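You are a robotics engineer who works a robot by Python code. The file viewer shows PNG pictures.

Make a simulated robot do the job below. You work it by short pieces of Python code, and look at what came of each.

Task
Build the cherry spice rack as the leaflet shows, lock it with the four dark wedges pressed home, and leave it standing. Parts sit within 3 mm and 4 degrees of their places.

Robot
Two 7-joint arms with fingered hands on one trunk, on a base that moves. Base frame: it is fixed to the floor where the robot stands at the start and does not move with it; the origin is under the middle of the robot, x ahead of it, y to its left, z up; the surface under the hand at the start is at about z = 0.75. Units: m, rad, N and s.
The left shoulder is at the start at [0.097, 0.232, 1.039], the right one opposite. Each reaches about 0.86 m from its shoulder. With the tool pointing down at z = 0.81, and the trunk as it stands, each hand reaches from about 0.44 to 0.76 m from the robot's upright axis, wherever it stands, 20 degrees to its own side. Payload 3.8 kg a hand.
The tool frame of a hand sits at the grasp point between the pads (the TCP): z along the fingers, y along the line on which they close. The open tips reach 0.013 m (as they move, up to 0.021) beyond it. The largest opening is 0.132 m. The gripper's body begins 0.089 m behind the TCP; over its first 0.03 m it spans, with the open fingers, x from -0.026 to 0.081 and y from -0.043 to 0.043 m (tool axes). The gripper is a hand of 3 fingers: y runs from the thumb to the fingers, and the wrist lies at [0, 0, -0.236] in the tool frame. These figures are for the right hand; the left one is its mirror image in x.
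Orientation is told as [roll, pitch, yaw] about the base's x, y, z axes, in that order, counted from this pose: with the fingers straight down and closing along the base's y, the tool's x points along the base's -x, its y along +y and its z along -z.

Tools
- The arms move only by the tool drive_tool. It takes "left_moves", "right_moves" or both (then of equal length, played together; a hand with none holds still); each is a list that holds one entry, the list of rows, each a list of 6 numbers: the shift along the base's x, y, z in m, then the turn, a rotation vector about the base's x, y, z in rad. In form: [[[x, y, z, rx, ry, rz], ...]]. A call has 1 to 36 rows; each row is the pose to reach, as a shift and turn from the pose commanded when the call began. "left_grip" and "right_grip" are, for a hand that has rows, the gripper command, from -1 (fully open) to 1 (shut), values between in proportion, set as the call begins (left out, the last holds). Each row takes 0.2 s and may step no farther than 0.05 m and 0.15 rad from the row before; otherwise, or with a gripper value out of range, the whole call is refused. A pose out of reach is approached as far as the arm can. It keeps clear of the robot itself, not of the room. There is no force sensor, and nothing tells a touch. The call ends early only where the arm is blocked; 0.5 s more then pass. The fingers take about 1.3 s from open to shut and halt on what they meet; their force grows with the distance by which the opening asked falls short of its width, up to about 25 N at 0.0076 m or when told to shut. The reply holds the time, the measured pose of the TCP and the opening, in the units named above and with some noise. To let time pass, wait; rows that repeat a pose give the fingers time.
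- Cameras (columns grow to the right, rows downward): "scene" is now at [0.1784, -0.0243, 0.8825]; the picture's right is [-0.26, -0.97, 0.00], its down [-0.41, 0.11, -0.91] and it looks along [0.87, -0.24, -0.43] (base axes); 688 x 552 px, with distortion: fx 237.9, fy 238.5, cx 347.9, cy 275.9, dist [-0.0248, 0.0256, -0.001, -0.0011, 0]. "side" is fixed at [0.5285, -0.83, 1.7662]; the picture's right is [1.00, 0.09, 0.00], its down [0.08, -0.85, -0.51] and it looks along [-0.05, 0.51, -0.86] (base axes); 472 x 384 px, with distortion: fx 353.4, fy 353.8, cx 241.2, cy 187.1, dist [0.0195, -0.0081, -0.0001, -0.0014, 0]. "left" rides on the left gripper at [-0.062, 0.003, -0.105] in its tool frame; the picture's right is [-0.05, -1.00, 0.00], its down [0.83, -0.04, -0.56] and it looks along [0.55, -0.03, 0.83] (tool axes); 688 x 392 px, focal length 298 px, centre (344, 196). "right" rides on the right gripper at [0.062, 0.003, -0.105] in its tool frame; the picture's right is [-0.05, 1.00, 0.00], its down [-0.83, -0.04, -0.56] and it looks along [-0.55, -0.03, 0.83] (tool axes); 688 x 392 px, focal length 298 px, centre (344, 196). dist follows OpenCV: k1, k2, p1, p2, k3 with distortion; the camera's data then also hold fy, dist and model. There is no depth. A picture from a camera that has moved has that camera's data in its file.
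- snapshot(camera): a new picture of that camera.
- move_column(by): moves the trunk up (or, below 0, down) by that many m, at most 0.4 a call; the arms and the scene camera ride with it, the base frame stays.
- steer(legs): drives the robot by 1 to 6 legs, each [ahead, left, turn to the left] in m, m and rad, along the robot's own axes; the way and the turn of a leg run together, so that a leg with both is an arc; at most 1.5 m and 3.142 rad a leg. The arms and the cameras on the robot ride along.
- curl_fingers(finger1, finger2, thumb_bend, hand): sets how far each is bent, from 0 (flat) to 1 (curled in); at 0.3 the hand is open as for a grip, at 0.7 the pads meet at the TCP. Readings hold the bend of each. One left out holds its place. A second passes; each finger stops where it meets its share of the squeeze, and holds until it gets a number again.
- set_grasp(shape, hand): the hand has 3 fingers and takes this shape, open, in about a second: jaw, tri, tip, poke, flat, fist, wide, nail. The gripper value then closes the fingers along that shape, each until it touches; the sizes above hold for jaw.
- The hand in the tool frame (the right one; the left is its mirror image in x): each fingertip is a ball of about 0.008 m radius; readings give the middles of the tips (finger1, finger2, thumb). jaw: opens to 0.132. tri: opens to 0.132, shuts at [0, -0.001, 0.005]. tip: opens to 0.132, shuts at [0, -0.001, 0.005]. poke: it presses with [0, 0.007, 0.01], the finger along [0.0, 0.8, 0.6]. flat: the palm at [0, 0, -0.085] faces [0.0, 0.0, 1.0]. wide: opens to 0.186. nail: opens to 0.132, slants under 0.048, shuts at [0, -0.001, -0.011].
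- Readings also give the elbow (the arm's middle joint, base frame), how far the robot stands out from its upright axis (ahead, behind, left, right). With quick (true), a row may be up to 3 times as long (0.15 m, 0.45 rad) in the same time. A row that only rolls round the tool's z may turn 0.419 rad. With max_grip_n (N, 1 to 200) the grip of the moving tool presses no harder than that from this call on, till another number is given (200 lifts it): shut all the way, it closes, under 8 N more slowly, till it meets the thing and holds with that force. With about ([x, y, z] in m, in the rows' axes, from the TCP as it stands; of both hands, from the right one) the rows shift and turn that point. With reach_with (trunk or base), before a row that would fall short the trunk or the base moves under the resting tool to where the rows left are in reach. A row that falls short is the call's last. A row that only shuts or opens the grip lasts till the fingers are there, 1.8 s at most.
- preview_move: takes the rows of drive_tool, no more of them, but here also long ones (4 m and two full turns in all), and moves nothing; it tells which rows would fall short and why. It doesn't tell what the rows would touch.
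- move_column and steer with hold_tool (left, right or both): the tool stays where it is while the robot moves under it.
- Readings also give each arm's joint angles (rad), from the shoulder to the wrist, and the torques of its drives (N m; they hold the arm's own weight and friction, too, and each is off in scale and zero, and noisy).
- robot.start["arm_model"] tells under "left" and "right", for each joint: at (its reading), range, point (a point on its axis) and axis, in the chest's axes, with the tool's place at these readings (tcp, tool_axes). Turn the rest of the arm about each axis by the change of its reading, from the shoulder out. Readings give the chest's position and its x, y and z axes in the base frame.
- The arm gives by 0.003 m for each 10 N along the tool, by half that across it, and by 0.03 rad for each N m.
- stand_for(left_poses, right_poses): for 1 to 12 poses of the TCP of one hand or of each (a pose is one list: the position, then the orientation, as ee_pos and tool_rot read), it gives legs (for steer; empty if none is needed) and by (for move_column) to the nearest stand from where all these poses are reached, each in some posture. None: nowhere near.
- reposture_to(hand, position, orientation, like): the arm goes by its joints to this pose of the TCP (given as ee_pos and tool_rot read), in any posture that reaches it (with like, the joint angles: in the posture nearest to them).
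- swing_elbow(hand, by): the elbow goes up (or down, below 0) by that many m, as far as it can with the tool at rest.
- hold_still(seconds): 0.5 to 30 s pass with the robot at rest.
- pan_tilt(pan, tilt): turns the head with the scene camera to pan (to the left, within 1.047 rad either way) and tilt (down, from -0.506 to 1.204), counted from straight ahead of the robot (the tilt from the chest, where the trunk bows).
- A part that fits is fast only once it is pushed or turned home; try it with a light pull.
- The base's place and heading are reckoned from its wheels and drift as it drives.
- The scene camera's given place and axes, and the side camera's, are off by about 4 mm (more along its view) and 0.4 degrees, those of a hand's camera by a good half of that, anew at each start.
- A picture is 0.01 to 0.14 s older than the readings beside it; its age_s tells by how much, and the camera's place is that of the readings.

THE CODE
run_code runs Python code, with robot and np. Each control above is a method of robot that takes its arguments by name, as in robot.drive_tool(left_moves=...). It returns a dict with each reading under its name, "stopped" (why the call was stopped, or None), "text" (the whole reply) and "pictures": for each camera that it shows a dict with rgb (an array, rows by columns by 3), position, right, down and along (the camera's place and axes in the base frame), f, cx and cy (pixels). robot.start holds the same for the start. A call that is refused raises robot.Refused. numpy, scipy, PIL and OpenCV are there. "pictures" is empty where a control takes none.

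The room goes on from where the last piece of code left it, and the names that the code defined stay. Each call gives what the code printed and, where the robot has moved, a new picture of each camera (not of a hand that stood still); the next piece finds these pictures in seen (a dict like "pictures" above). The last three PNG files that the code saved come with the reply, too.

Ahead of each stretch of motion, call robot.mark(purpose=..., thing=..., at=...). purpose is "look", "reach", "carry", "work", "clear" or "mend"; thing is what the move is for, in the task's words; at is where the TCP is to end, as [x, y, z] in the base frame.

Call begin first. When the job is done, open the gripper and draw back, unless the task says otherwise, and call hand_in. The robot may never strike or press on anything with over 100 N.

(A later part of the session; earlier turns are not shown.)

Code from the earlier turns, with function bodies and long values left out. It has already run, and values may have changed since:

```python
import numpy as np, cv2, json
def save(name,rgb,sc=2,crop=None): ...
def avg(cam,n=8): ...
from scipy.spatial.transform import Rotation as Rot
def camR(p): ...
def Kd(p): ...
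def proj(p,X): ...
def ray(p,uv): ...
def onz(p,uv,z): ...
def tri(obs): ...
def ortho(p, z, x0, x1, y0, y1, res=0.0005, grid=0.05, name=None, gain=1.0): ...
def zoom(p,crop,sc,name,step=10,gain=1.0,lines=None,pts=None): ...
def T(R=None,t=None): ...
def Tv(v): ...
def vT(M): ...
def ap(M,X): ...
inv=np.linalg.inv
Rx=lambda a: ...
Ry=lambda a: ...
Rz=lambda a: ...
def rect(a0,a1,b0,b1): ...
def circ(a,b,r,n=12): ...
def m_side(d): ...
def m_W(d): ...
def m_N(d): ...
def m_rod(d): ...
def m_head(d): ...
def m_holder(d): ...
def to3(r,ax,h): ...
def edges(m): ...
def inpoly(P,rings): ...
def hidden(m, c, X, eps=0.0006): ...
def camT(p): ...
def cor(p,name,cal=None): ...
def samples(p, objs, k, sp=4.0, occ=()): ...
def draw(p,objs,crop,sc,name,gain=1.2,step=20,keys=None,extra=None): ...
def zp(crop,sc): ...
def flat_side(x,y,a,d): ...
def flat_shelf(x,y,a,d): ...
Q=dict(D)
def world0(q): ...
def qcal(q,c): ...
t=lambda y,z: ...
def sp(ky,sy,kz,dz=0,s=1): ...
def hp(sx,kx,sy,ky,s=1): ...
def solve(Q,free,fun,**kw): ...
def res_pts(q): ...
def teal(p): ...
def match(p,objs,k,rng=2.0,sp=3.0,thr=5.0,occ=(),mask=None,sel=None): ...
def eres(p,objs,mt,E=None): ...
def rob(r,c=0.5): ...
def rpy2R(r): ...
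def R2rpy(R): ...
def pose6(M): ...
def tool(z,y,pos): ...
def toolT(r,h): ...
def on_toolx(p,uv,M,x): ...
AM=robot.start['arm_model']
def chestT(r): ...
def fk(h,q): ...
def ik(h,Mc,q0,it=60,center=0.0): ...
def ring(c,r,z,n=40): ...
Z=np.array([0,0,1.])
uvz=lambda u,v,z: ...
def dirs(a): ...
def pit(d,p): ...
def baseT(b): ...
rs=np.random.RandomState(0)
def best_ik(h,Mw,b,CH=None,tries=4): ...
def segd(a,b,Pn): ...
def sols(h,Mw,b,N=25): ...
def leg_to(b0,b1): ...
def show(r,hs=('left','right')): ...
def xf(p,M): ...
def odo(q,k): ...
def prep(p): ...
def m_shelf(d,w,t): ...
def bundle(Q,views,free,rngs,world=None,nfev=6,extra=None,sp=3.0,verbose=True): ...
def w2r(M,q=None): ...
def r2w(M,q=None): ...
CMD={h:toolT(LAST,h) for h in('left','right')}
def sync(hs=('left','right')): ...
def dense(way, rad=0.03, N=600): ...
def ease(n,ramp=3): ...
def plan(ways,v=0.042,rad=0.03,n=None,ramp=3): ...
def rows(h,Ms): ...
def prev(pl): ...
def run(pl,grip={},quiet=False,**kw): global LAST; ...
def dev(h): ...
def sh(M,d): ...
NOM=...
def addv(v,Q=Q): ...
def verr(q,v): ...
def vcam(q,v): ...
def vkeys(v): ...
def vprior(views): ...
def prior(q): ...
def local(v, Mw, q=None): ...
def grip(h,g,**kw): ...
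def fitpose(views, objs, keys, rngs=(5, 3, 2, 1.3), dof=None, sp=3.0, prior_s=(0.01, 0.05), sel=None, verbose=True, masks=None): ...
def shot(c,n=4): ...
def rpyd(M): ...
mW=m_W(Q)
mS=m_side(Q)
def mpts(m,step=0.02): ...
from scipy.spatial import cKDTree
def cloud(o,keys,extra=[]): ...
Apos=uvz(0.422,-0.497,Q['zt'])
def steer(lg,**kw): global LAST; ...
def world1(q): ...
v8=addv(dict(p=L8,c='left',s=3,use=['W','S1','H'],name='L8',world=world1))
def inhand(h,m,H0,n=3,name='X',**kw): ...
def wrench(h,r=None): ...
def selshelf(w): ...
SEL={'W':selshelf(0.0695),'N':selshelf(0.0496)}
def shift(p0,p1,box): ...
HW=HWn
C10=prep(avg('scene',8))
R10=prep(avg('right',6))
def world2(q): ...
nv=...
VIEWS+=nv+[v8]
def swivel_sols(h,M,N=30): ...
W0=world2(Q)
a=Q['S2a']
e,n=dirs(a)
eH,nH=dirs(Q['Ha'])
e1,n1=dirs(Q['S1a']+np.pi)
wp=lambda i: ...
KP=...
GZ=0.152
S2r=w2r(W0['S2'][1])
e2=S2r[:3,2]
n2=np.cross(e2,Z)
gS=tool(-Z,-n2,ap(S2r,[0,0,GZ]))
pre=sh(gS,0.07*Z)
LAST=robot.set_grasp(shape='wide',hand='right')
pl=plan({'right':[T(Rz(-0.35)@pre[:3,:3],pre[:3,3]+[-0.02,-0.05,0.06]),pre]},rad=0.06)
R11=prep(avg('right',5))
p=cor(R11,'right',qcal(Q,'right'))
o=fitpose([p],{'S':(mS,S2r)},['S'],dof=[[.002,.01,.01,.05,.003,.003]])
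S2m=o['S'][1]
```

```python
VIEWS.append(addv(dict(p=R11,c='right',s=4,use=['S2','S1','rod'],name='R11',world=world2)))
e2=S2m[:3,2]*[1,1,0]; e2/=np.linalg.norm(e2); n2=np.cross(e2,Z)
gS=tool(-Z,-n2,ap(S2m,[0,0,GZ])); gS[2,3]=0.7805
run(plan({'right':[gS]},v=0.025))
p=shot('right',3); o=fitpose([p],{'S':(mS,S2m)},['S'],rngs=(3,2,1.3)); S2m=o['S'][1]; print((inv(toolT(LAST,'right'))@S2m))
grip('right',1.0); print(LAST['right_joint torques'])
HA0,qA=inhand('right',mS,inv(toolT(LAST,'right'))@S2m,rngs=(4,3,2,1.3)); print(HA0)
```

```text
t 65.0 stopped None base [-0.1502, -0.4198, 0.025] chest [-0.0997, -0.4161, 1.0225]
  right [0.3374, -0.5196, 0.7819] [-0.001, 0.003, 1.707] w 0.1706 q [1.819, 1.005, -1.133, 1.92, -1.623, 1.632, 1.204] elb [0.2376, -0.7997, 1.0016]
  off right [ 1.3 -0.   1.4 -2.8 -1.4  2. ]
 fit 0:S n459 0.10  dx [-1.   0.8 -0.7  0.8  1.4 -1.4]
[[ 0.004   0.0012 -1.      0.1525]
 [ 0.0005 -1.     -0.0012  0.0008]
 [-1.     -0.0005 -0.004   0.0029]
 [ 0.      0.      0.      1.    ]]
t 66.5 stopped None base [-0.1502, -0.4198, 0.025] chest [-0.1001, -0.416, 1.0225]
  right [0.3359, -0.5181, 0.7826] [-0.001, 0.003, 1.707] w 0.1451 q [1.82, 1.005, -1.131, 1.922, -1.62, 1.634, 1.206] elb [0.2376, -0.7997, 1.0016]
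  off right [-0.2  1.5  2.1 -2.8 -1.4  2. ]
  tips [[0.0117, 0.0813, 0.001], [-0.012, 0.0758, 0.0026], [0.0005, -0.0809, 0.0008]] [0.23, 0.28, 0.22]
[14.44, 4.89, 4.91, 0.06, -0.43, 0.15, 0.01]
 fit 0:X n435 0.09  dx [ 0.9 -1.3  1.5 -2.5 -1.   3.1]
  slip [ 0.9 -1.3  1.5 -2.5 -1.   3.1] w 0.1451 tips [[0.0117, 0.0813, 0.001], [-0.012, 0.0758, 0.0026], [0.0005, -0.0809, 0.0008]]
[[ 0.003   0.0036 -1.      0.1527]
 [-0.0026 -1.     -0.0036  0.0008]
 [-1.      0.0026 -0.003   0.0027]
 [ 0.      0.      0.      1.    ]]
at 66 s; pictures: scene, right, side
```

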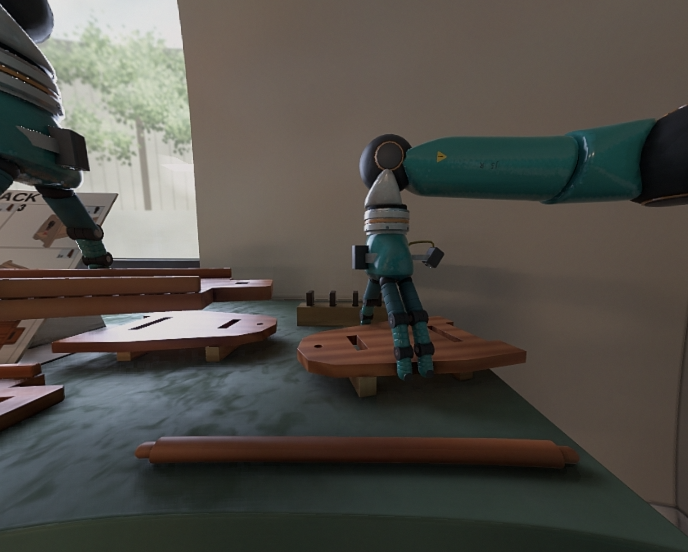

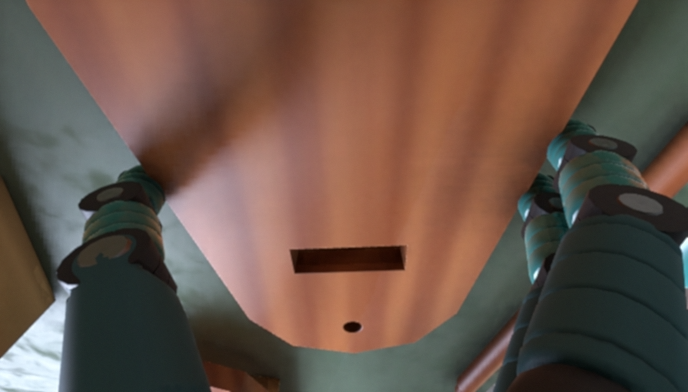

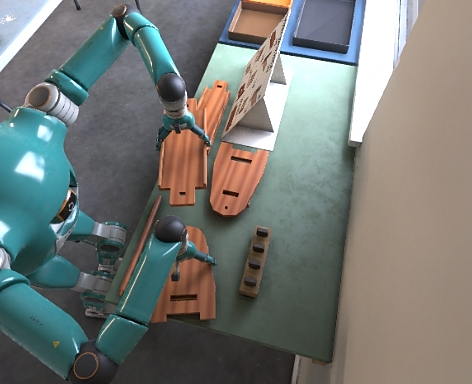

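```python
robot.mark(purpose="carry",thing="first side",at=[0.336,-0.562,0.903])
run(plan({'right':[sh(CMD['right'],0.014*Z)]},n=4)); print(LAST['right_joint torques'])
HA1,qB=inhand('right',mS,HA0,rngs=(8,5,3,2,1.3)); print(HA1[:3,3])
c=shot('scene',4); zoom(c,(290,290,540,400),6,'a.png',gain=1.6);
```

```text
t 67.8 stopped None base [-0.1502, -0.4198, 0.025] chest [-0.0996, -0.4161, 1.0224]
  right [0.3362, -0.5186, 0.7941] [-0.001, 0.001, 1.707] w 0.1363 q [1.838, 1.011, -1.117, 1.92, -1.599, 1.651, 1.206] elb [0.2436, -0.8017, 1.0067]
  off right [ 0.1  1.  -0.4 -0.9 -1.1  2. ]
[16.17, 5.11, 6.54, 0.06, 0.06, 0.24, -0.03]
 fit 0:X n443 0.15  dx [-12.2   1.2   1.2   1.2  76.   -0.3]
  slip [-12.2   1.2   1.2   1.2  76.   -0.3] w 0.1363 tips [[0.012, 0.0799, 0.0015], [-0.0121, 0.0749, 0.0039], [-0.001, -0.0814, 0.0021]]
[ 0.1514 -0.0004  0.0149]
at 68 s; pictures: scene, right, side, a.png
```

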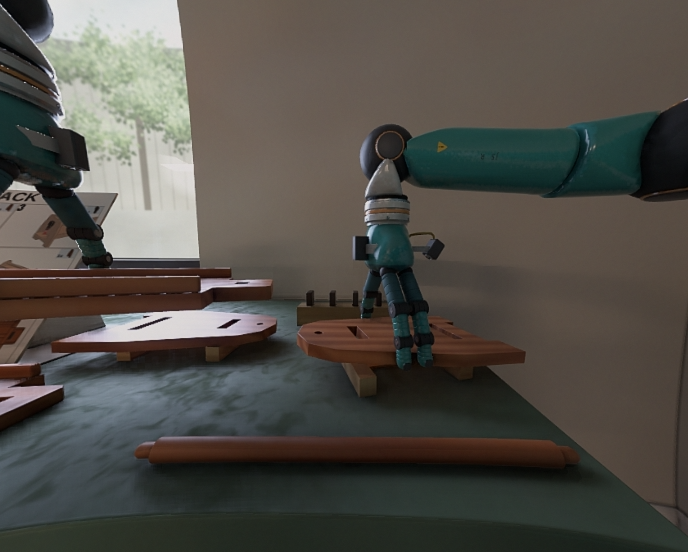

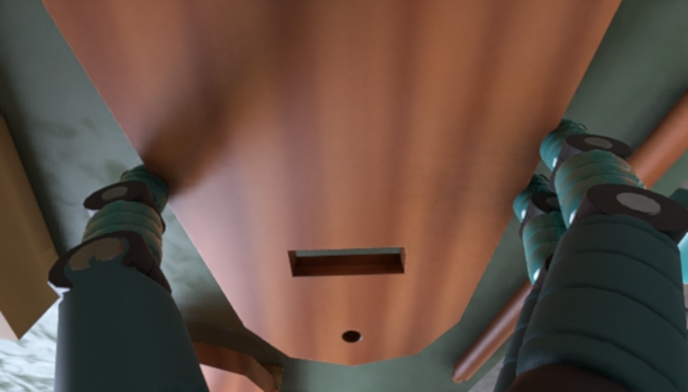

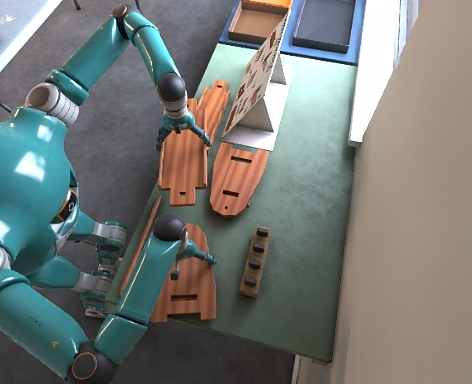

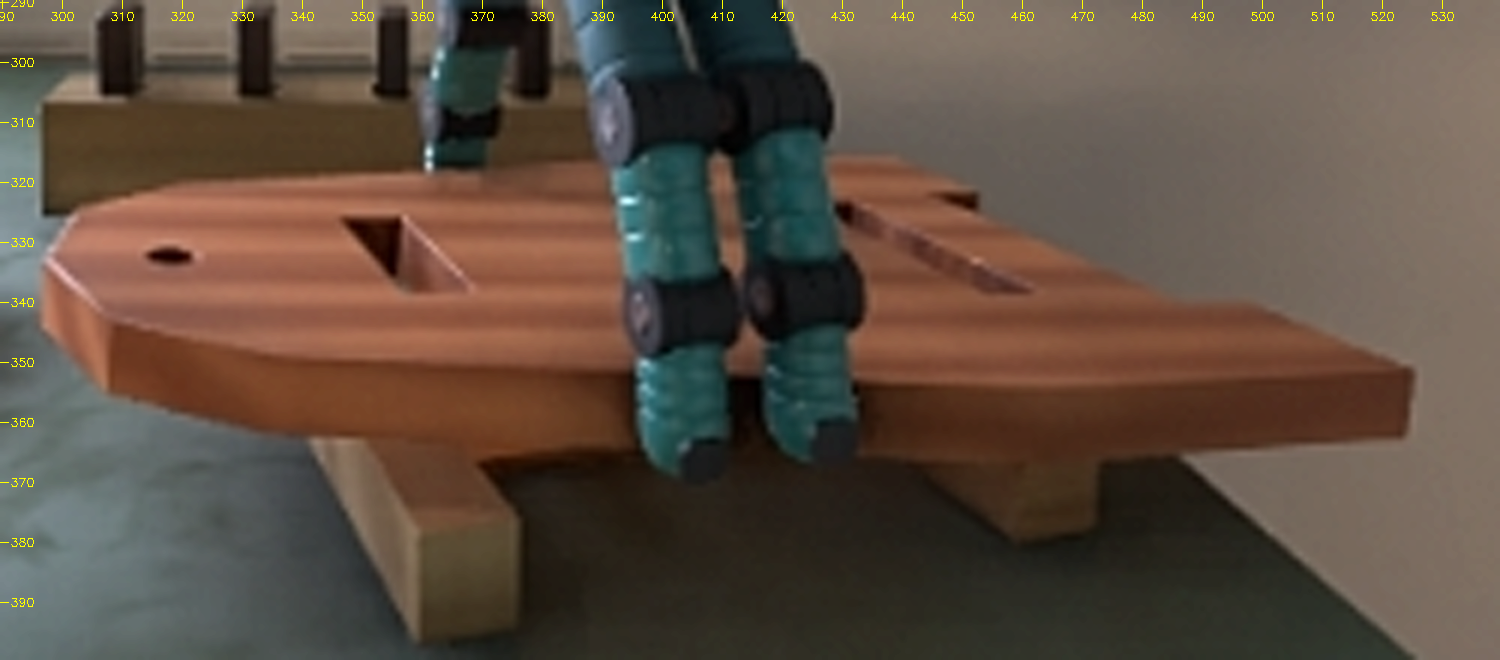

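```python
def gp(H): return (H@np.array([0,0,GZ,1]))[:3]
print(gp(HA0),gp(HA1),LAST['right_bend'])
LAST=robot.hold_still(seconds=1.0)
HA2,qC=inhand('right',mS,HA1,rngs=(8,5,3,2,1.3)); print(gp(HA2),LAST['right_bend'],LAST['right_joint torques'],LAST['left_grip_width'])
M=toolT(LAST,'right')@HA2; print('underside at batten',ap(M,[-.0075,0,.06])[2]-Q['zt']-.022)
```

```text
[0.0007 0.0003 0.0023] [-0.0001 -0.0008  0.0029] [0.25, 0.29, 0.3]
 fit 0:X n444 0.13  dx [-0.1  0.  -0.   0.3  0.4 -0.2]
  slip [-0.1  0.  -0.   0.3  0.4 -0.2] w 0.1362 tips [[0.012, 0.0799, 0.0015], [-0.0121, 0.0749, 0.0039], [-0.001, -0.0814, 0.0021]]
[-0.0001 -0.0008  0.0029] [0.25, 0.29, 0.3] [15.82, 4.82, 6.33, 0.38, 0.0, 0.17, -0.02] 0.1355
underside at batten 0.0038512852842680564
at 69 s; pictures: scene, side
```

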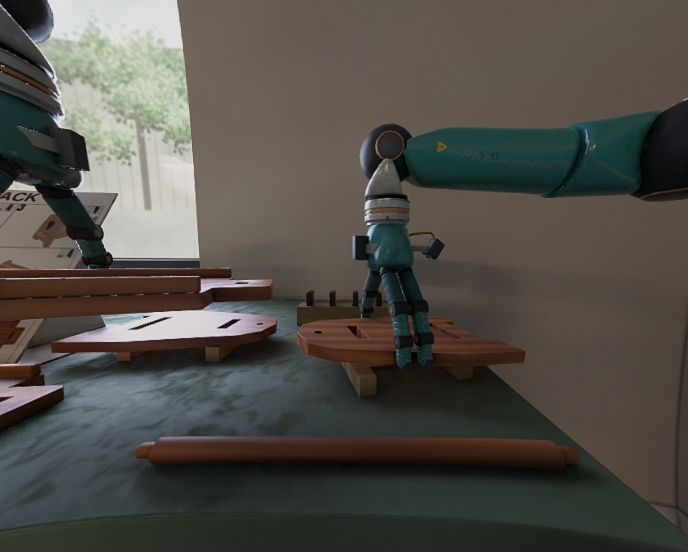

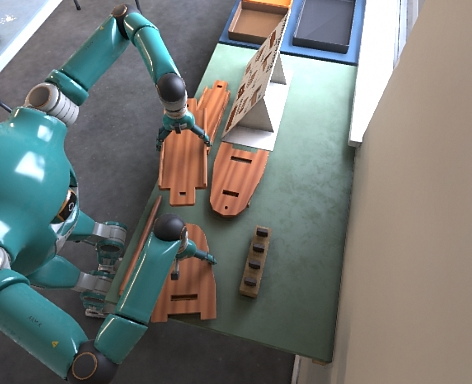

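```python
HA=HA2; S2o=S2m.copy(); o2=S2m[:3,3]*[1,1,0]+Z*Q['zt']; e=e2.copy(); n=n2.copy()
Ar=w2r(T(None,uvz(0.422,-0.497,Q['zt'])))[:3,3]; print('A in batten frame s,lat',(Ar-o2)@e,(Ar-o2)@n)
sA=0.112; latA=-0.004; Ar=o2+sA*e+latA*n
Yl=S2m[:3,1]*[1,1,0]; Yl/=np.linalg.norm(Yl); print(Yl@n)
def sideT(th,pos):
    z_=np.cos(th)*e+np.sin(th)*Z; return T(np.c_[np.cross(Yl,z_),Yl,z_],pos)
M=toolT(LAST,'right')@HA; th0=np.arcsin(M[2,2]); h0=M[2,3]-Q['zt']; print(th0,h0)
way=[]
for t_ in np.linspace(0,1,13)[1:]:
    th=th0+(np.pi/2-th0)*t_; hf=h0+(0.040-h0)*min(1,t_*4)
    way.append(sideT(th,o2+sA*t_**1.8*e+latA*t_*n+hf*Z)@inv(HA))
way.append(sideT(np.pi/2,Ar+0.012*Z)@inv(HA))
pl=plan({'right':way},v=0.022,rad=0.012,ramp=4); prev(pl)
Wnow=toolT(LAST,'left')@HW; trW=cKDTree(ap(Wnow,mpts(mW,0.005))); ps=mpts(mS,0.005)
bat=[([rect(-.0295,-.0075,-.065,.065)],2,.06,.08,False),([rect(-.0295,-.0075,-.065,.065)],2,.19,.21,False)]
trB=cKDTree(ap(S2m,mpts(bat,0.003)))
print([round(float(trW.query(ap(M@HA,ps))[0].min()),3) for M in pl['right']]); print([round(float(trB.query(ap(M@HA,ps))[0].min()),3) for M in pl['right']])
```

```text
A in batten frame s,lat 0.11366720556753179 -0.005876384229333965
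0.9999996573054626
0.07838578604594362 0.028629920040789125
26 rows: every row is in reach
right fingertips at the last pose, as now bent (base frame): [[0.259, -0.573, 0.902], [0.263, -0.569, 0.926], [0.418, -0.552, 0.915]]
[0.057, 0.05, 0.043, 0.038, 0.037, 0.041, 0.051, 0.066, 0.081, 0.098, 0.114, 0.129, 0.142, 0.154, 0.163, 0.171, 0.178, 0.184, 0.19, 0.192, 0.191, 0.187, 0.183, 0.184, 0.185, 0.186]
[0.006, 0.009, 0.012, 0.017, 0.023, 0.028, 0.033, 0.035, 0.033, 0.031, 0.03, 0.027, 0.023, 0.019, 0.015, 0.015, 0.016, 0.016, 0.017, 0.019, 0.021, 0.025, 0.028, 0.025, 0.025, 0.025]
at 69 s; pictures: scene, side
```

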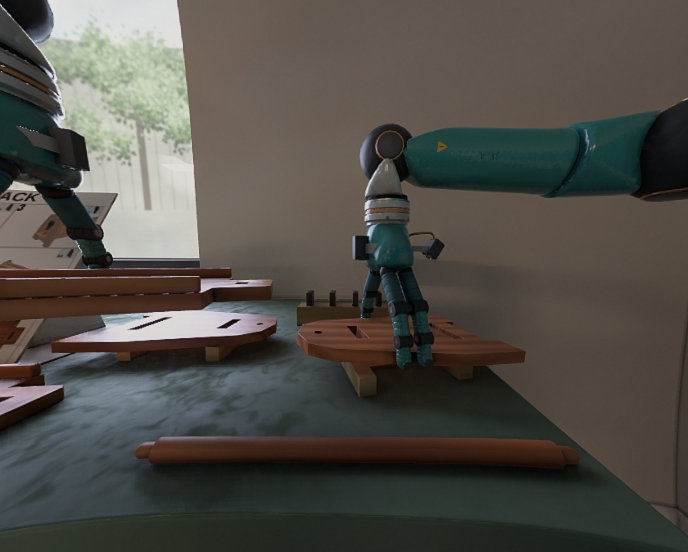

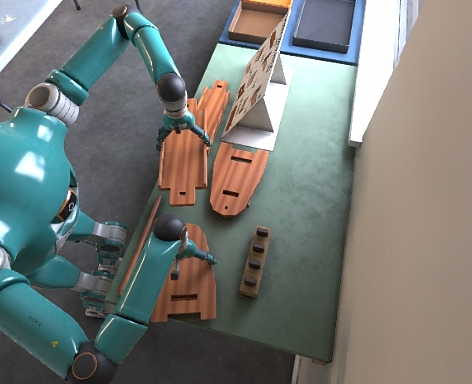

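```python
run(pl)
HA3,qD=inhand('right',mS,HA,rngs=(10,6,3,2,1.3)); print(gp(HA3)); M=toolT(LAST,'right')@HA3; print(M, LAST['left_grip_width'])
```

```text
t 74.4 stopped None base [-0.1502, -0.4198, 0.025] chest [-0.0981, -0.4164, 1.0192]
  right [0.3382, -0.5635, 0.9162] [-0.014, -1.491, 1.712] w 0.1334 q [0.99, 1.278, -0.379, 1.703, -0.405, 1.171, 0.124] elb [0.1003, -0.9252, 0.9167]
  off right [ 0.2 -0.2  1.4 -0.6  1.1 -6. ]
 fit 0:X n389 0.15  dx [  6.   -0.3  -1.2   0.7 -55.2  -1.2]
  slip [  6.   -0.3  -1.2   0.7 -55.2  -1.2] w 0.1334 tips [[0.012, 0.0799, 0.0015], [-0.0121, 0.0749, 0.0039], [-0.001, -0.0814, 0.0021]]
[ 0.0011 -0.0004  0.0054]
[[ 0.1274  0.9918 -0.0066  0.3389]
 [-0.9903  0.1275  0.0551 -0.5666]
 [ 0.0555 -0.0005  0.9985  0.7629]
 [ 0.      0.      0.      1.    ]] 0.1347
at 74 s; pictures: scene, right, side
```

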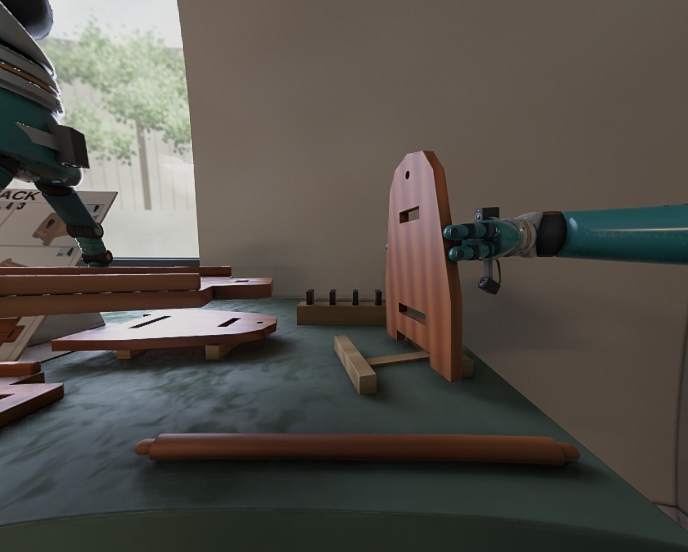

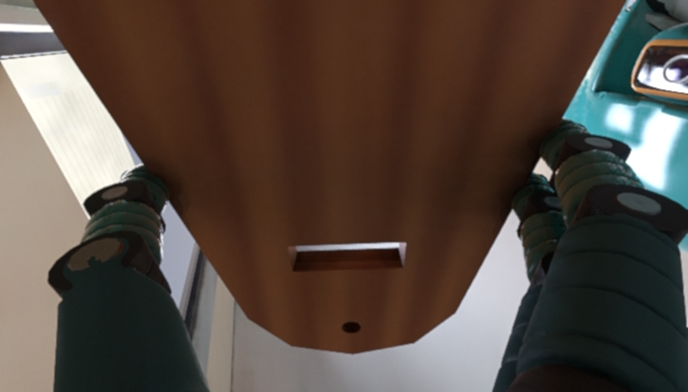

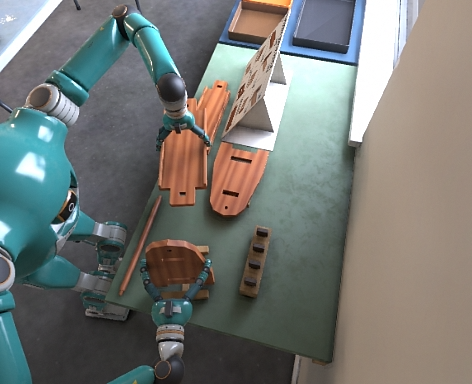

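```python
c=shot('scene',8); pl_=shot('left',4); sd=shot('side',6)
MA=toolT(LAST,'right')@HA3; MW=toolT(LAST,'left')@HW
ob={'A':(mS,MA),'W':(mW,MW)}
oc=fitpose([c],ob,['A'],rngs=(5,3,2,1.3)); print('scene vs hand, A', (vT(inv(MA)@oc['A'][1])*1000).round(1))
oc2=fitpose([c,sd],ob,['W'],rngs=(5,3,2,1.3),sel=SEL); print('W',oc2['W'][1][:3,3],rpyd(oc2['W'][1]),(inv(toolT(LAST,'left'))@oc2['W'][1]))
ob={'A':oc['A'],'W':oc2['W']}
draw(c,ob,(330,140,520,410),5,'a.png',gain=1.6); draw(c,ob,(0,240,290,330),5.5,'b.png',gain=1.6); draw(pl_,ob,(0,0,688,392),2.2,'c.png',keys=['W']);
```

```text
fit 0:A n317 0.15  dx [ 0.6  0.8  0.6 -1.6  3.3  2. ]
scene vs hand, A [ 0.6  0.8  0.6 -1.6  3.3  2. ]
 fit 0:W n660 0.32 | 1:W n203 0.32  dx [-0.2 -0.9 -1.8 14.1 -4.5  5.7]
W [ 0.287  -0.1687  0.8665] [ 0.8  -0.43 98.13] [[-1.      0.0057  0.0044  0.0002]
 [ 0.0056  0.9999 -0.0141  0.0011]
 [-0.0045 -0.014  -0.9999  0.0143]
 [ 0.      0.      0.      1.    ]]
at 74 s; pictures: a.png, b.png, c.png
```

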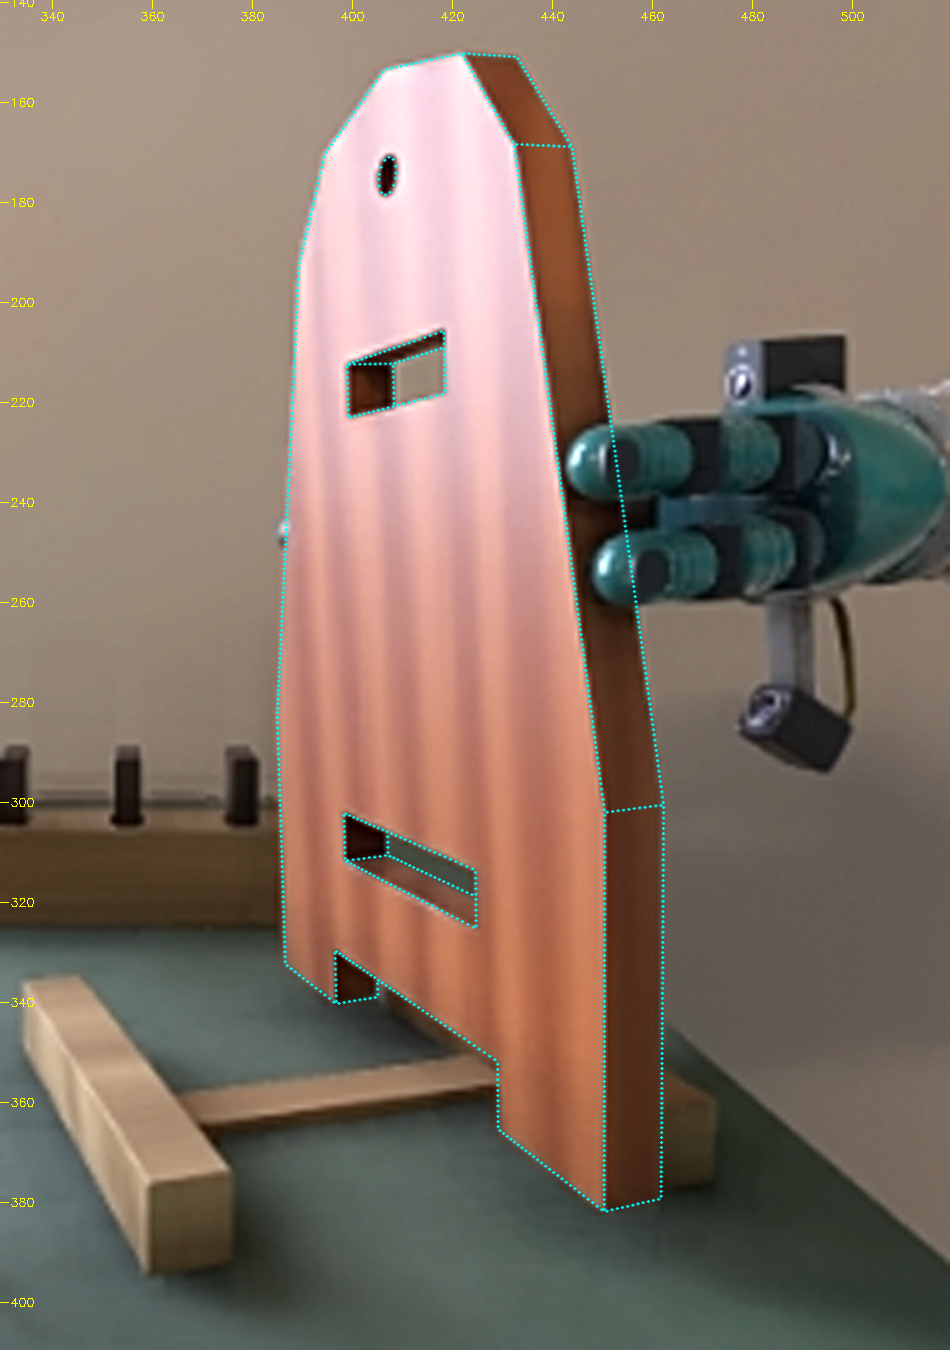

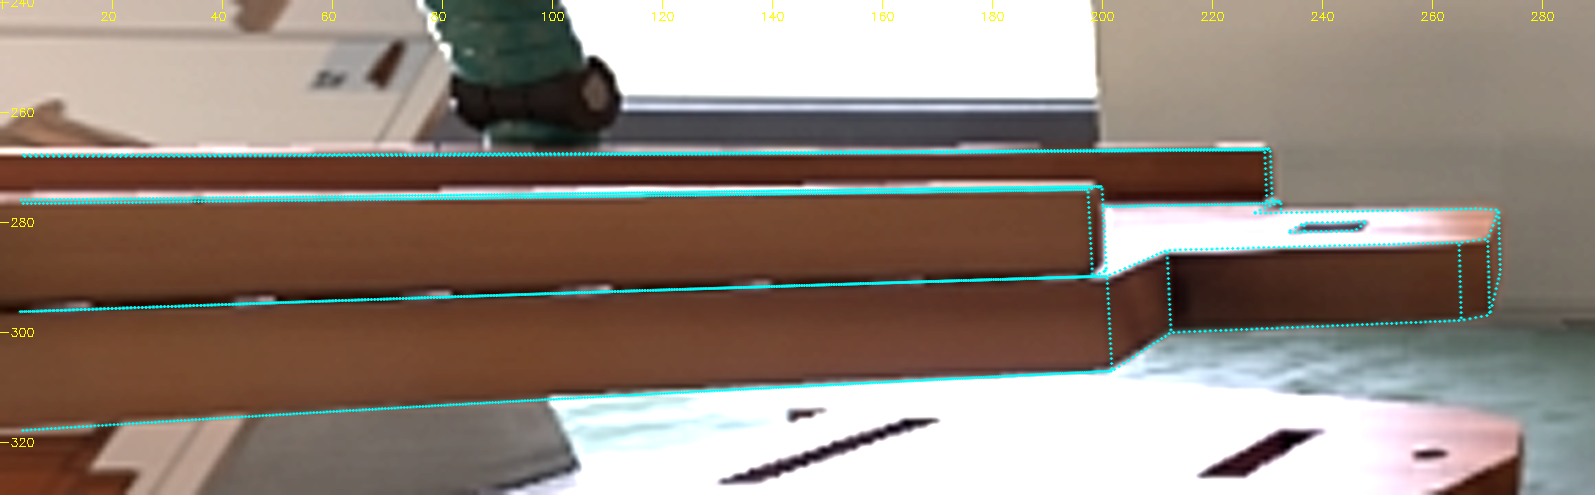

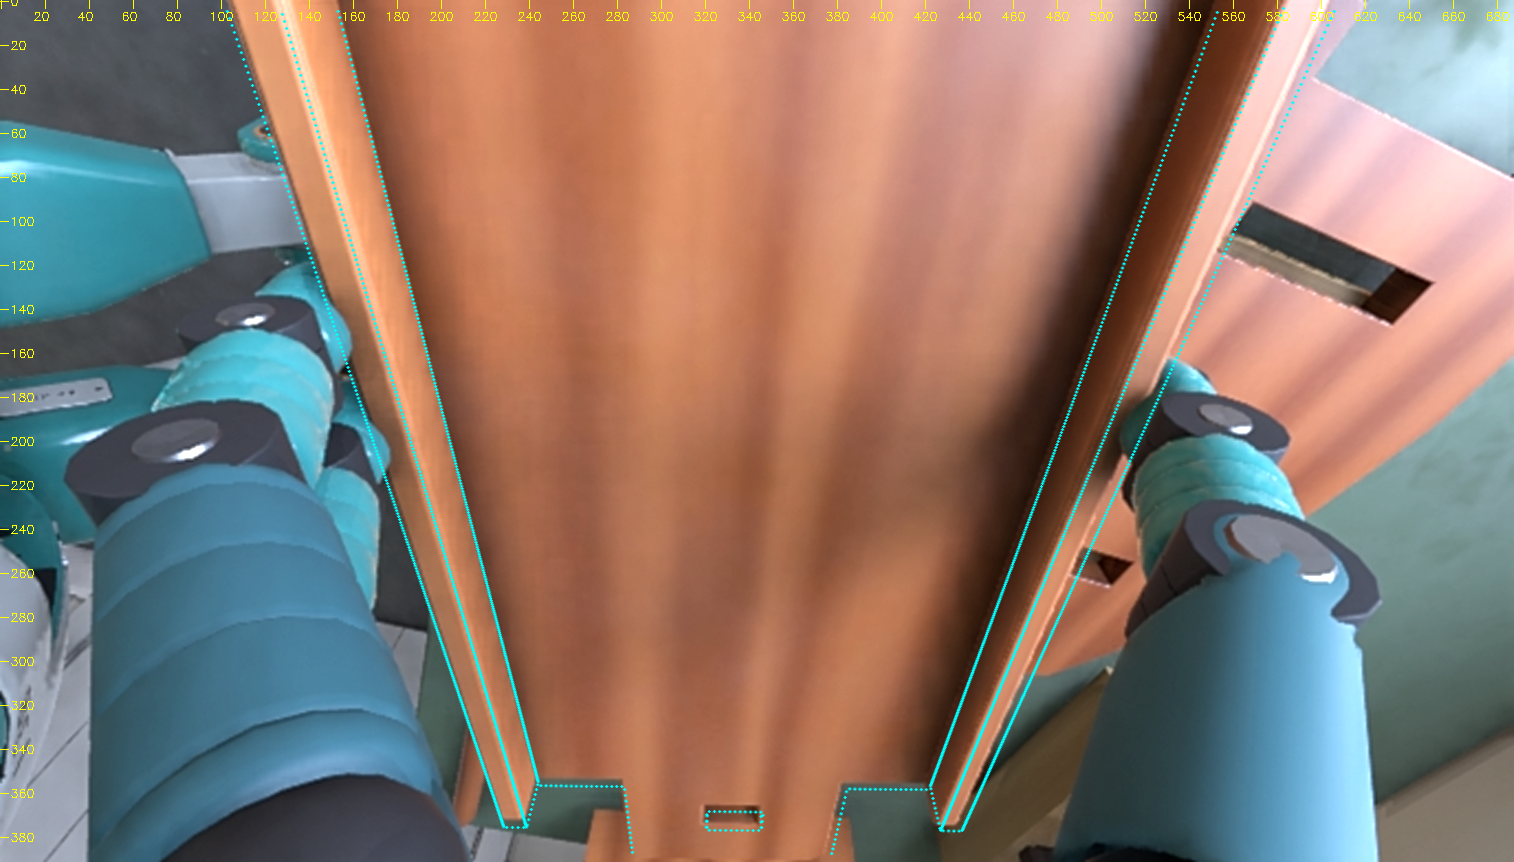

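```python
oh=fitpose([pl_],{'W':(mW,oc2['W'][1]@T(None,[0,0,-.0015]))},['W'],rngs=(3,2,1.3),dof=[[.003,.003,.003,.01,.01,.01]]); print((inv(toolT(LAST,'left'))@oh['W'][1]))
HW=inv(toolT(LAST,'left'))@oh['W'][1]
HA=inv(toolT(LAST,'right'))@oc['A'][1]
def want(h,Mobj,H):
    # command so that the measured hand puts the thing at Mobj, allowing for the present offset of the arm
    Mh=Mobj@inv(H); Mm=toolT(LAST,h); return T(Mh[:3,:3]@Mm[:3,:3].T@CMD[h][:3,:3],Mh[:3,3]+CMD[h][:3,3]-Mm[:3,3])
MAg=sideT(np.pi/2,Ar-0.001*Z)
def shelfT(gap,z,base=None):
    b=Ar if base is None else base
    return T(np.c_[e,np.cross(Z,e),Z],b+(0.0075+0.205+gap)*e+z*Z)
MWg=shelfT(0.012,0.0575)
robot.mark(purpose="carry",thing="first side and wide shelf",at=list(map(float,(MAg@inv(HA))[:3,3])))
tr=want('right',MAg,HA); tl=want('left',MWg,HW)
n_=11; pr=plan({'right':[sh(tr,0.008*Z),tr]},n=7,rad=0.004)['right']; pll=plan({'left':[sh(tl,0.03*e+0.012*Z),tl]},n=n_,rad=0.025)['left']
run({'right':pr+[pr[-1]]*(n_-7),'left':pll}); print(LAST['right_joint torques'])
c=shot('scene',8); pl_=shot('left',4); pr_=shot('right',4)
ob={'A':(mS,toolT(LAST,'right')@HA),'W':(mW,toolT(LAST,'left')@HW)}
draw(c,ob,(250,250,480,400),6.5,'a.png',gain=1.6);
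```

```text
fit 0:W n1086 0.32  dx [ 0.1  0.3 -0.4 -2.5 -1.5 -4.1]
[[-1.      0.0016  0.0059  0.0001]
 [ 0.0015  0.9999 -0.0116  0.0015]
 [-0.0059 -0.0115 -0.9999  0.0162]
 [ 0.      0.      0.      1.    ]]
t 77.5 stopped None base [-0.1502, -0.4198, 0.025] chest [-0.0984, -0.4168, 1.0213]
  right [0.3369, -0.5641, 0.9024] [-0.124, -1.541, 1.833] w 0.1334 q [0.958, 1.227, -0.379, 1.665, -0.391, 1.201, 0.068] elb [0.0943, -0.9167, 0.9026]
  left [0.31, -0.337, 0.8252] [-0.013, 0.006, 1.701] w 0.1346 q [2.231, 0.99, -1.503, 1.955, -1.393, 1.412, 1.536] elb [0.23, -0.0511, 1.1025]
  off right [-0.5  0.5  1.3 -2.5  0.6 -0. ]
  off left [ 0.4  0.7  0.7  2.1 -1.2 -2.4]
[9.02, 11.1, 4.38, 2.44, 0.26, 0.51, -0.15]
at 78 s; pictures: scene, right, left, side, a.png
```

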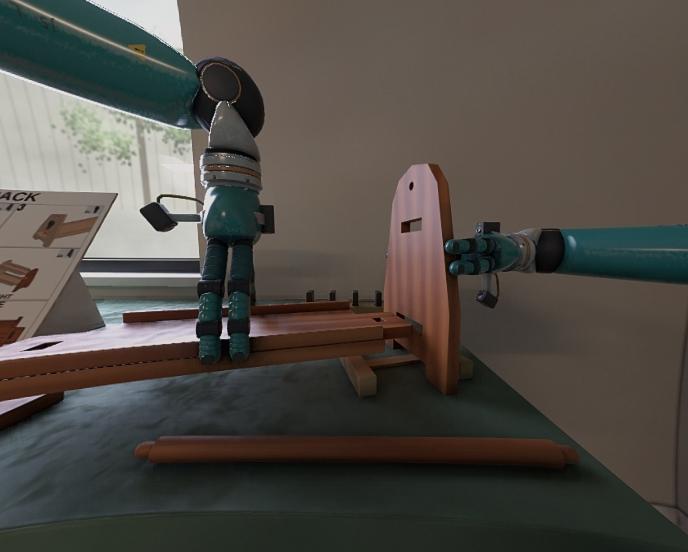

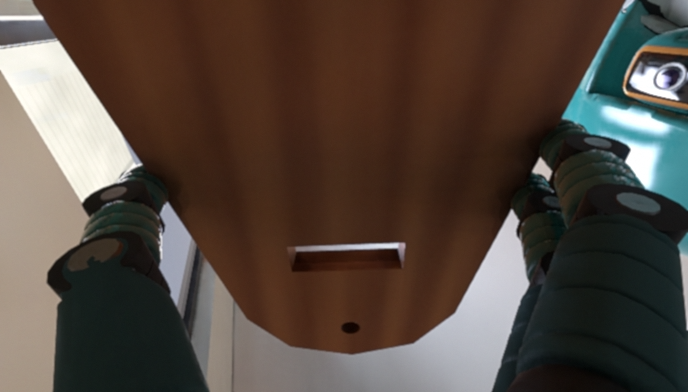

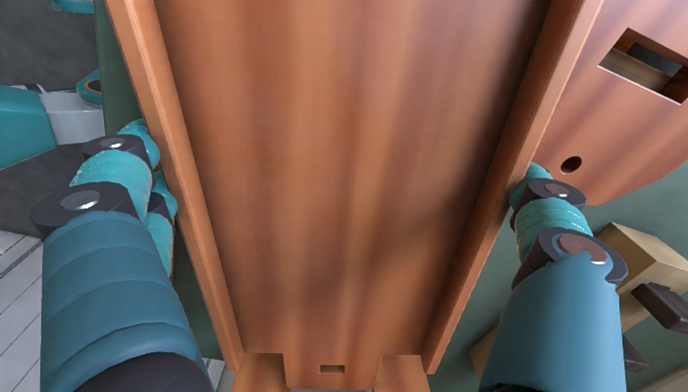

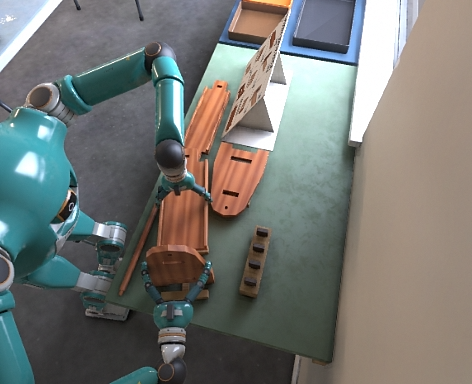

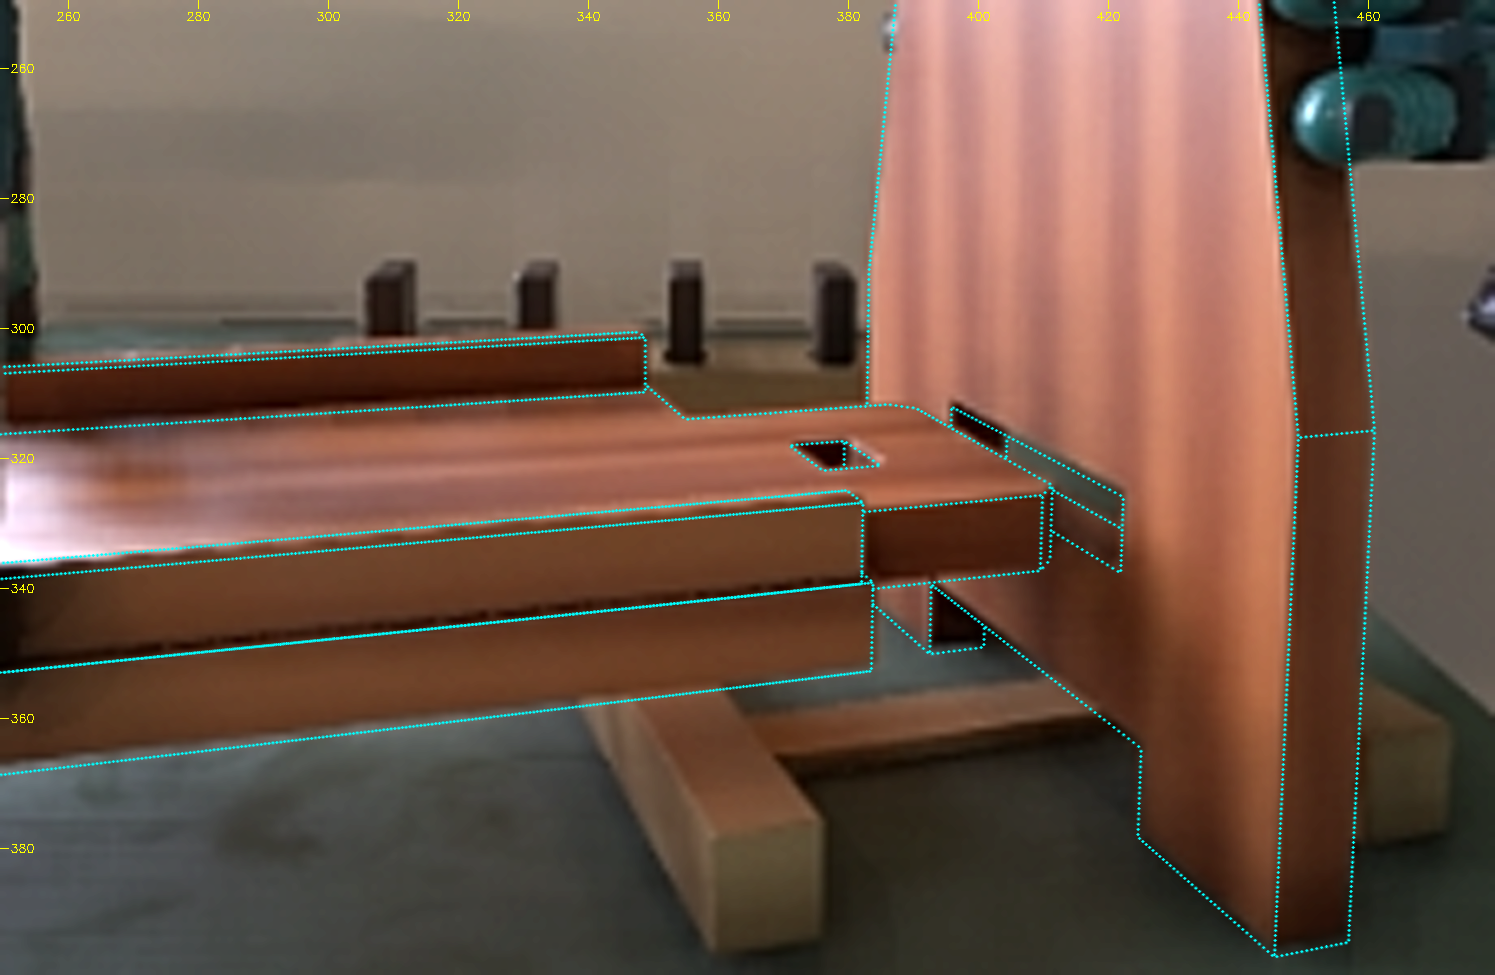

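```python
def rel(MA,MS,z=0.0575,sgn=1):
    # tenon tip in the slot's frame: gap along the way in, sideways, height (mm); roll, pitch, yaw (mrad)
    xin=MA[:3,0]*np.sign(MA[:3,0]@(MS[:3,3]-MA[:3,3])); up=MA[:3,2]; F=T(np.c_[xin,np.cross(up,xin),up],ap(MA,[0,0,z])+xin*0.0075)
    s_=np.sign(MS[:3,0]@xin); Ms=MS@T(Rz(0 if s_>0 else np.pi)); R=inv(F)@Ms
    return np.round(np.r_[ap(R,[-0.205,0,0]),Rot.from_matrix(R[:3,:3]).as_rotvec()]*1000,1)
print('predicted',rel(ob['A'][1],ob['W'][1]))
o1=fitpose([c],ob,['A','W'],rngs=(2.5,1.8,1.2),sel=SEL,prior_s=(0.003,0.01)); print('scene only',rel(o1['A'][1],o1['W'][1]),o1['A'][1][:3,3],o1['A'][1][:3,2])
pl_['use']=['W','A']; pr_['use']=['A']
o2_=fitpose([c,pl_,pr_],ob,['A','W'],rngs=(2.5,1.8,1.2),prior_s=(0.003,0.01)); print('all',rel(o2_['A'][1],o2_['W'][1]),o2_['A'][1][:3,3],o2_['A'][1][:3,2])
o3=fitpose([pl_],ob,['A','W'],rngs=(2.5,1.8,1.2),prior_s=(0.003,0.01)); print('left only',rel(o3['A'][1],o3['W'][1]))
draw(c,o1,(340,295,440,350),15,'a.png',gain=1.8,step=10); zoom(pl_,(200,330,470,392),5.5,'b.png',gain=1.2); draw(pl_,o3,(200,330,470,392),5.5,'c.png');
```

```text
predicted [11.9 -0.6  1.8 -0.9 -1.9 -9.1]
 fit 0:A n289 0.18 | 0:W n666 0.33  dx [ 0.5  0.9  1.1 -1.4  0.6 -2.4 -0.4  0.7  1.3  9.6 -3.7  1. ]
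scene only [12.1  0.9  1.3  7.3 -5.1 -5.7] [ 0.3388 -0.5604  0.7509] [0.0007 0.0015 1.    ]
 fit 0:A n288 0.18 | 0:W n844 0.41 | 1:A n11 0.67 | 1:W n1029 0.15 | 2:A n342 0.13  dx [ 1.   1.   0.8  0.3 -1.4 -3.5  1.2  0.5  1.3  7.4 -3.5 -1.1]
all [14.1  1.1  1.6  6.8 -6.8 -6.7] [ 0.339  -0.5609  0.7506] [-0.0013  0.0032  1.    ]
 fit 0:A n14 0.26 | 0:W n984 0.16  dx [-0.1  0.3  0.  -0.3 -0.1  0.1  1.4  0.6  1.2  3.2 -3.7 -1.3]
left only [ 13.2   0.6   2.3   1.9  -5.7 -10.5]
at 78 s; pictures: a.png, b.png, c.png
```

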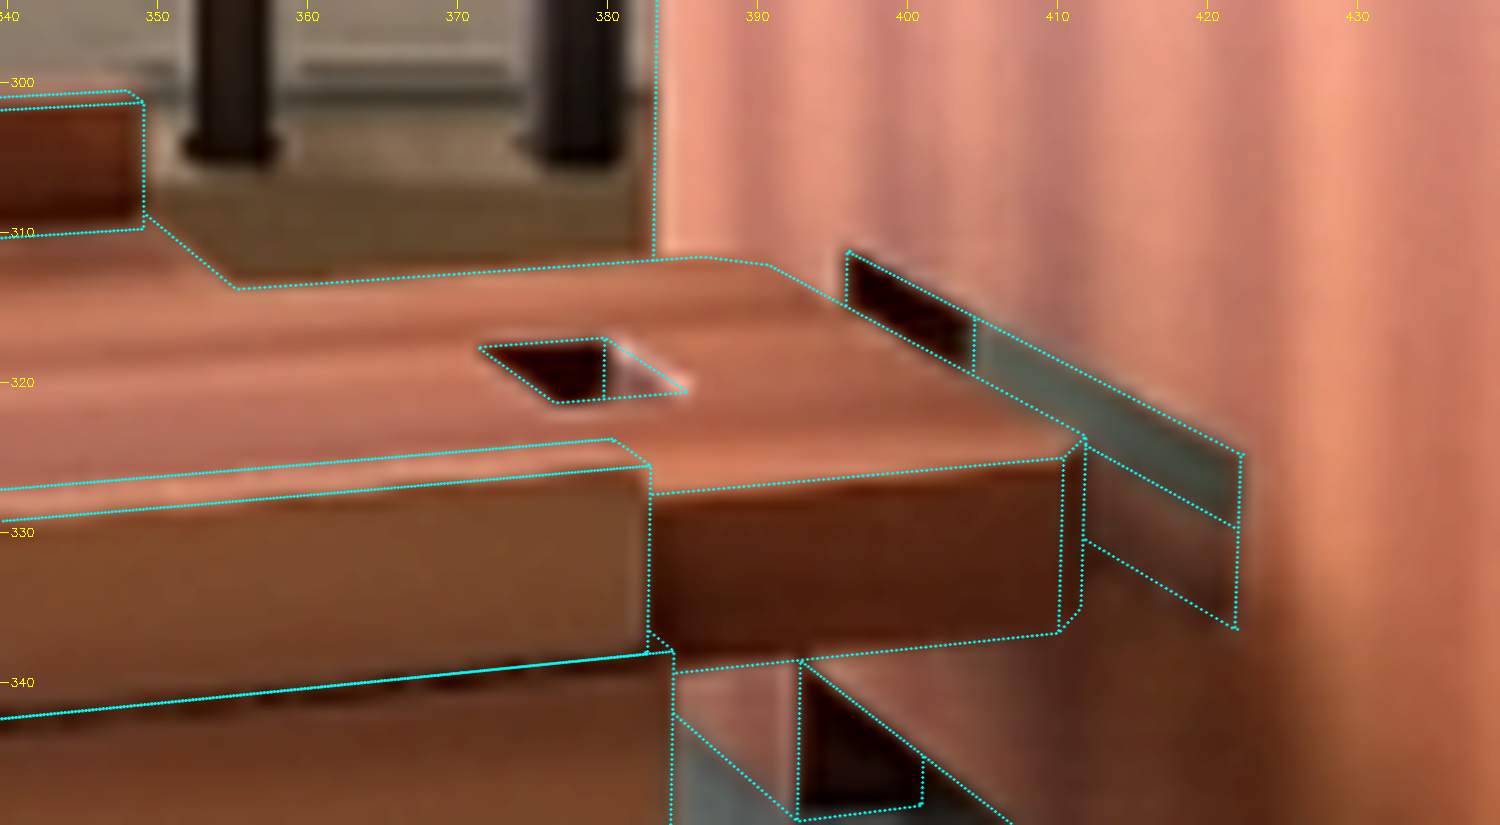

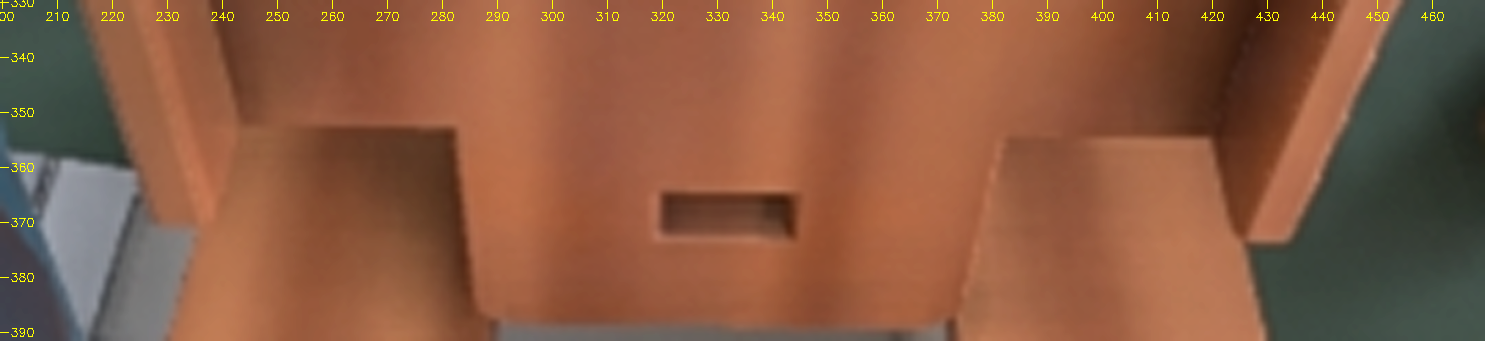

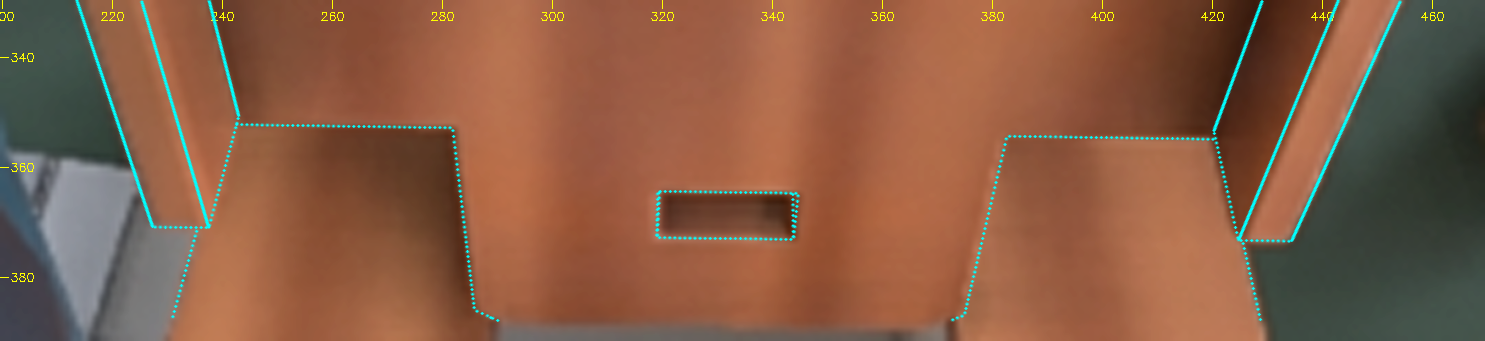

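```python
def slotF(MA,toward,z):
    xin=MA[:3,0]*np.sign(MA[:3,0]@toward); up=MA[:3,2]; return T(np.c_[xin,np.cross(up,xin),up],ap(MA,[0,0,z])+xin*0.0075)
def correct(h,F,cur,goal):
    # cur, goal: tip pose in the slot frame, mm and mrad; gives the new commanded hand pose
    G=F@Tv(np.array(goal)/1000.)@inv(Tv(np.array(cur)/1000.))@inv(F); return G@CMD[h]
MA=o1['A'][1]; F1=slotF(MA,e,0.0575)
robot.mark(purpose="work",thing="wide shelf into the first side",at=list(map(float,Ar+0.1575*e+0.0735*Z)))
tl=correct('left',F1,[12.3,0.8,1.2,5,-5,-7],[2,0,0,0,0,0])
run(plan({'left':[tl]},n=3))
def measW(n=6):
    global c,ob,o1
    c=shot('scene',n); ob={'A':(mS,MA),'W':(mW,toolT(LAST,'left')@HW)}
    o1=fitpose([c],ob,['A','W'],rngs=(2.5,1.8,1.2),sel=SEL,prior_s=(0.003,0.01)); print('scene',rel(o1['A'][1],o1['W'][1]),o1['A'][1][:3,3],o1['A'][1][:3,2])
    return o1
HW=inv(toolT(LAST,'left'))@(inv(np.eye(4))@(toolT(LAST,'left')@HW)); 
o1=measW(); pl_=shot('left',3)
draw(c,o1,(350,295,450,350),15,'a.png',gain=1.8,step=10); zoom(c,(350,295,450,350),15,'b.png',gain=1.8); zoom(pl_,(200,330,470,392),5.5,'c.png',gain=1.2);
```

```text
t 78.6 stopped None base [-0.1502, -0.4198, 0.025] chest [-0.0982, -0.4159, 1.0189]
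  left [0.311, -0.3475, 0.8244] [-0.018, 0.013, 1.71] w 0.1346 q [2.251, 0.963, -1.518, 1.943, -1.389, 1.391, 1.56] elb [0.233, -0.056, 1.1018]
  off left [ 0.7  0.4  2.1  0.1 -1.4 -0.3]
 fit 0:A n269 0.18 | 0:W n665 0.31  dx [ 0.1 -0.  -0.1 -0.8 -0.5 -0.6 -1.1  1.3  0.9 10.8 -3.8 -0.1]
scene [0.7 0.3 1.6 2.7 1.3 2.9] [ 0.3388 -0.5604  0.7508] [0.0014 0.0022 1.    ]
at 79 s; pictures: scene, left, side, a.png, b.png, c.png
```

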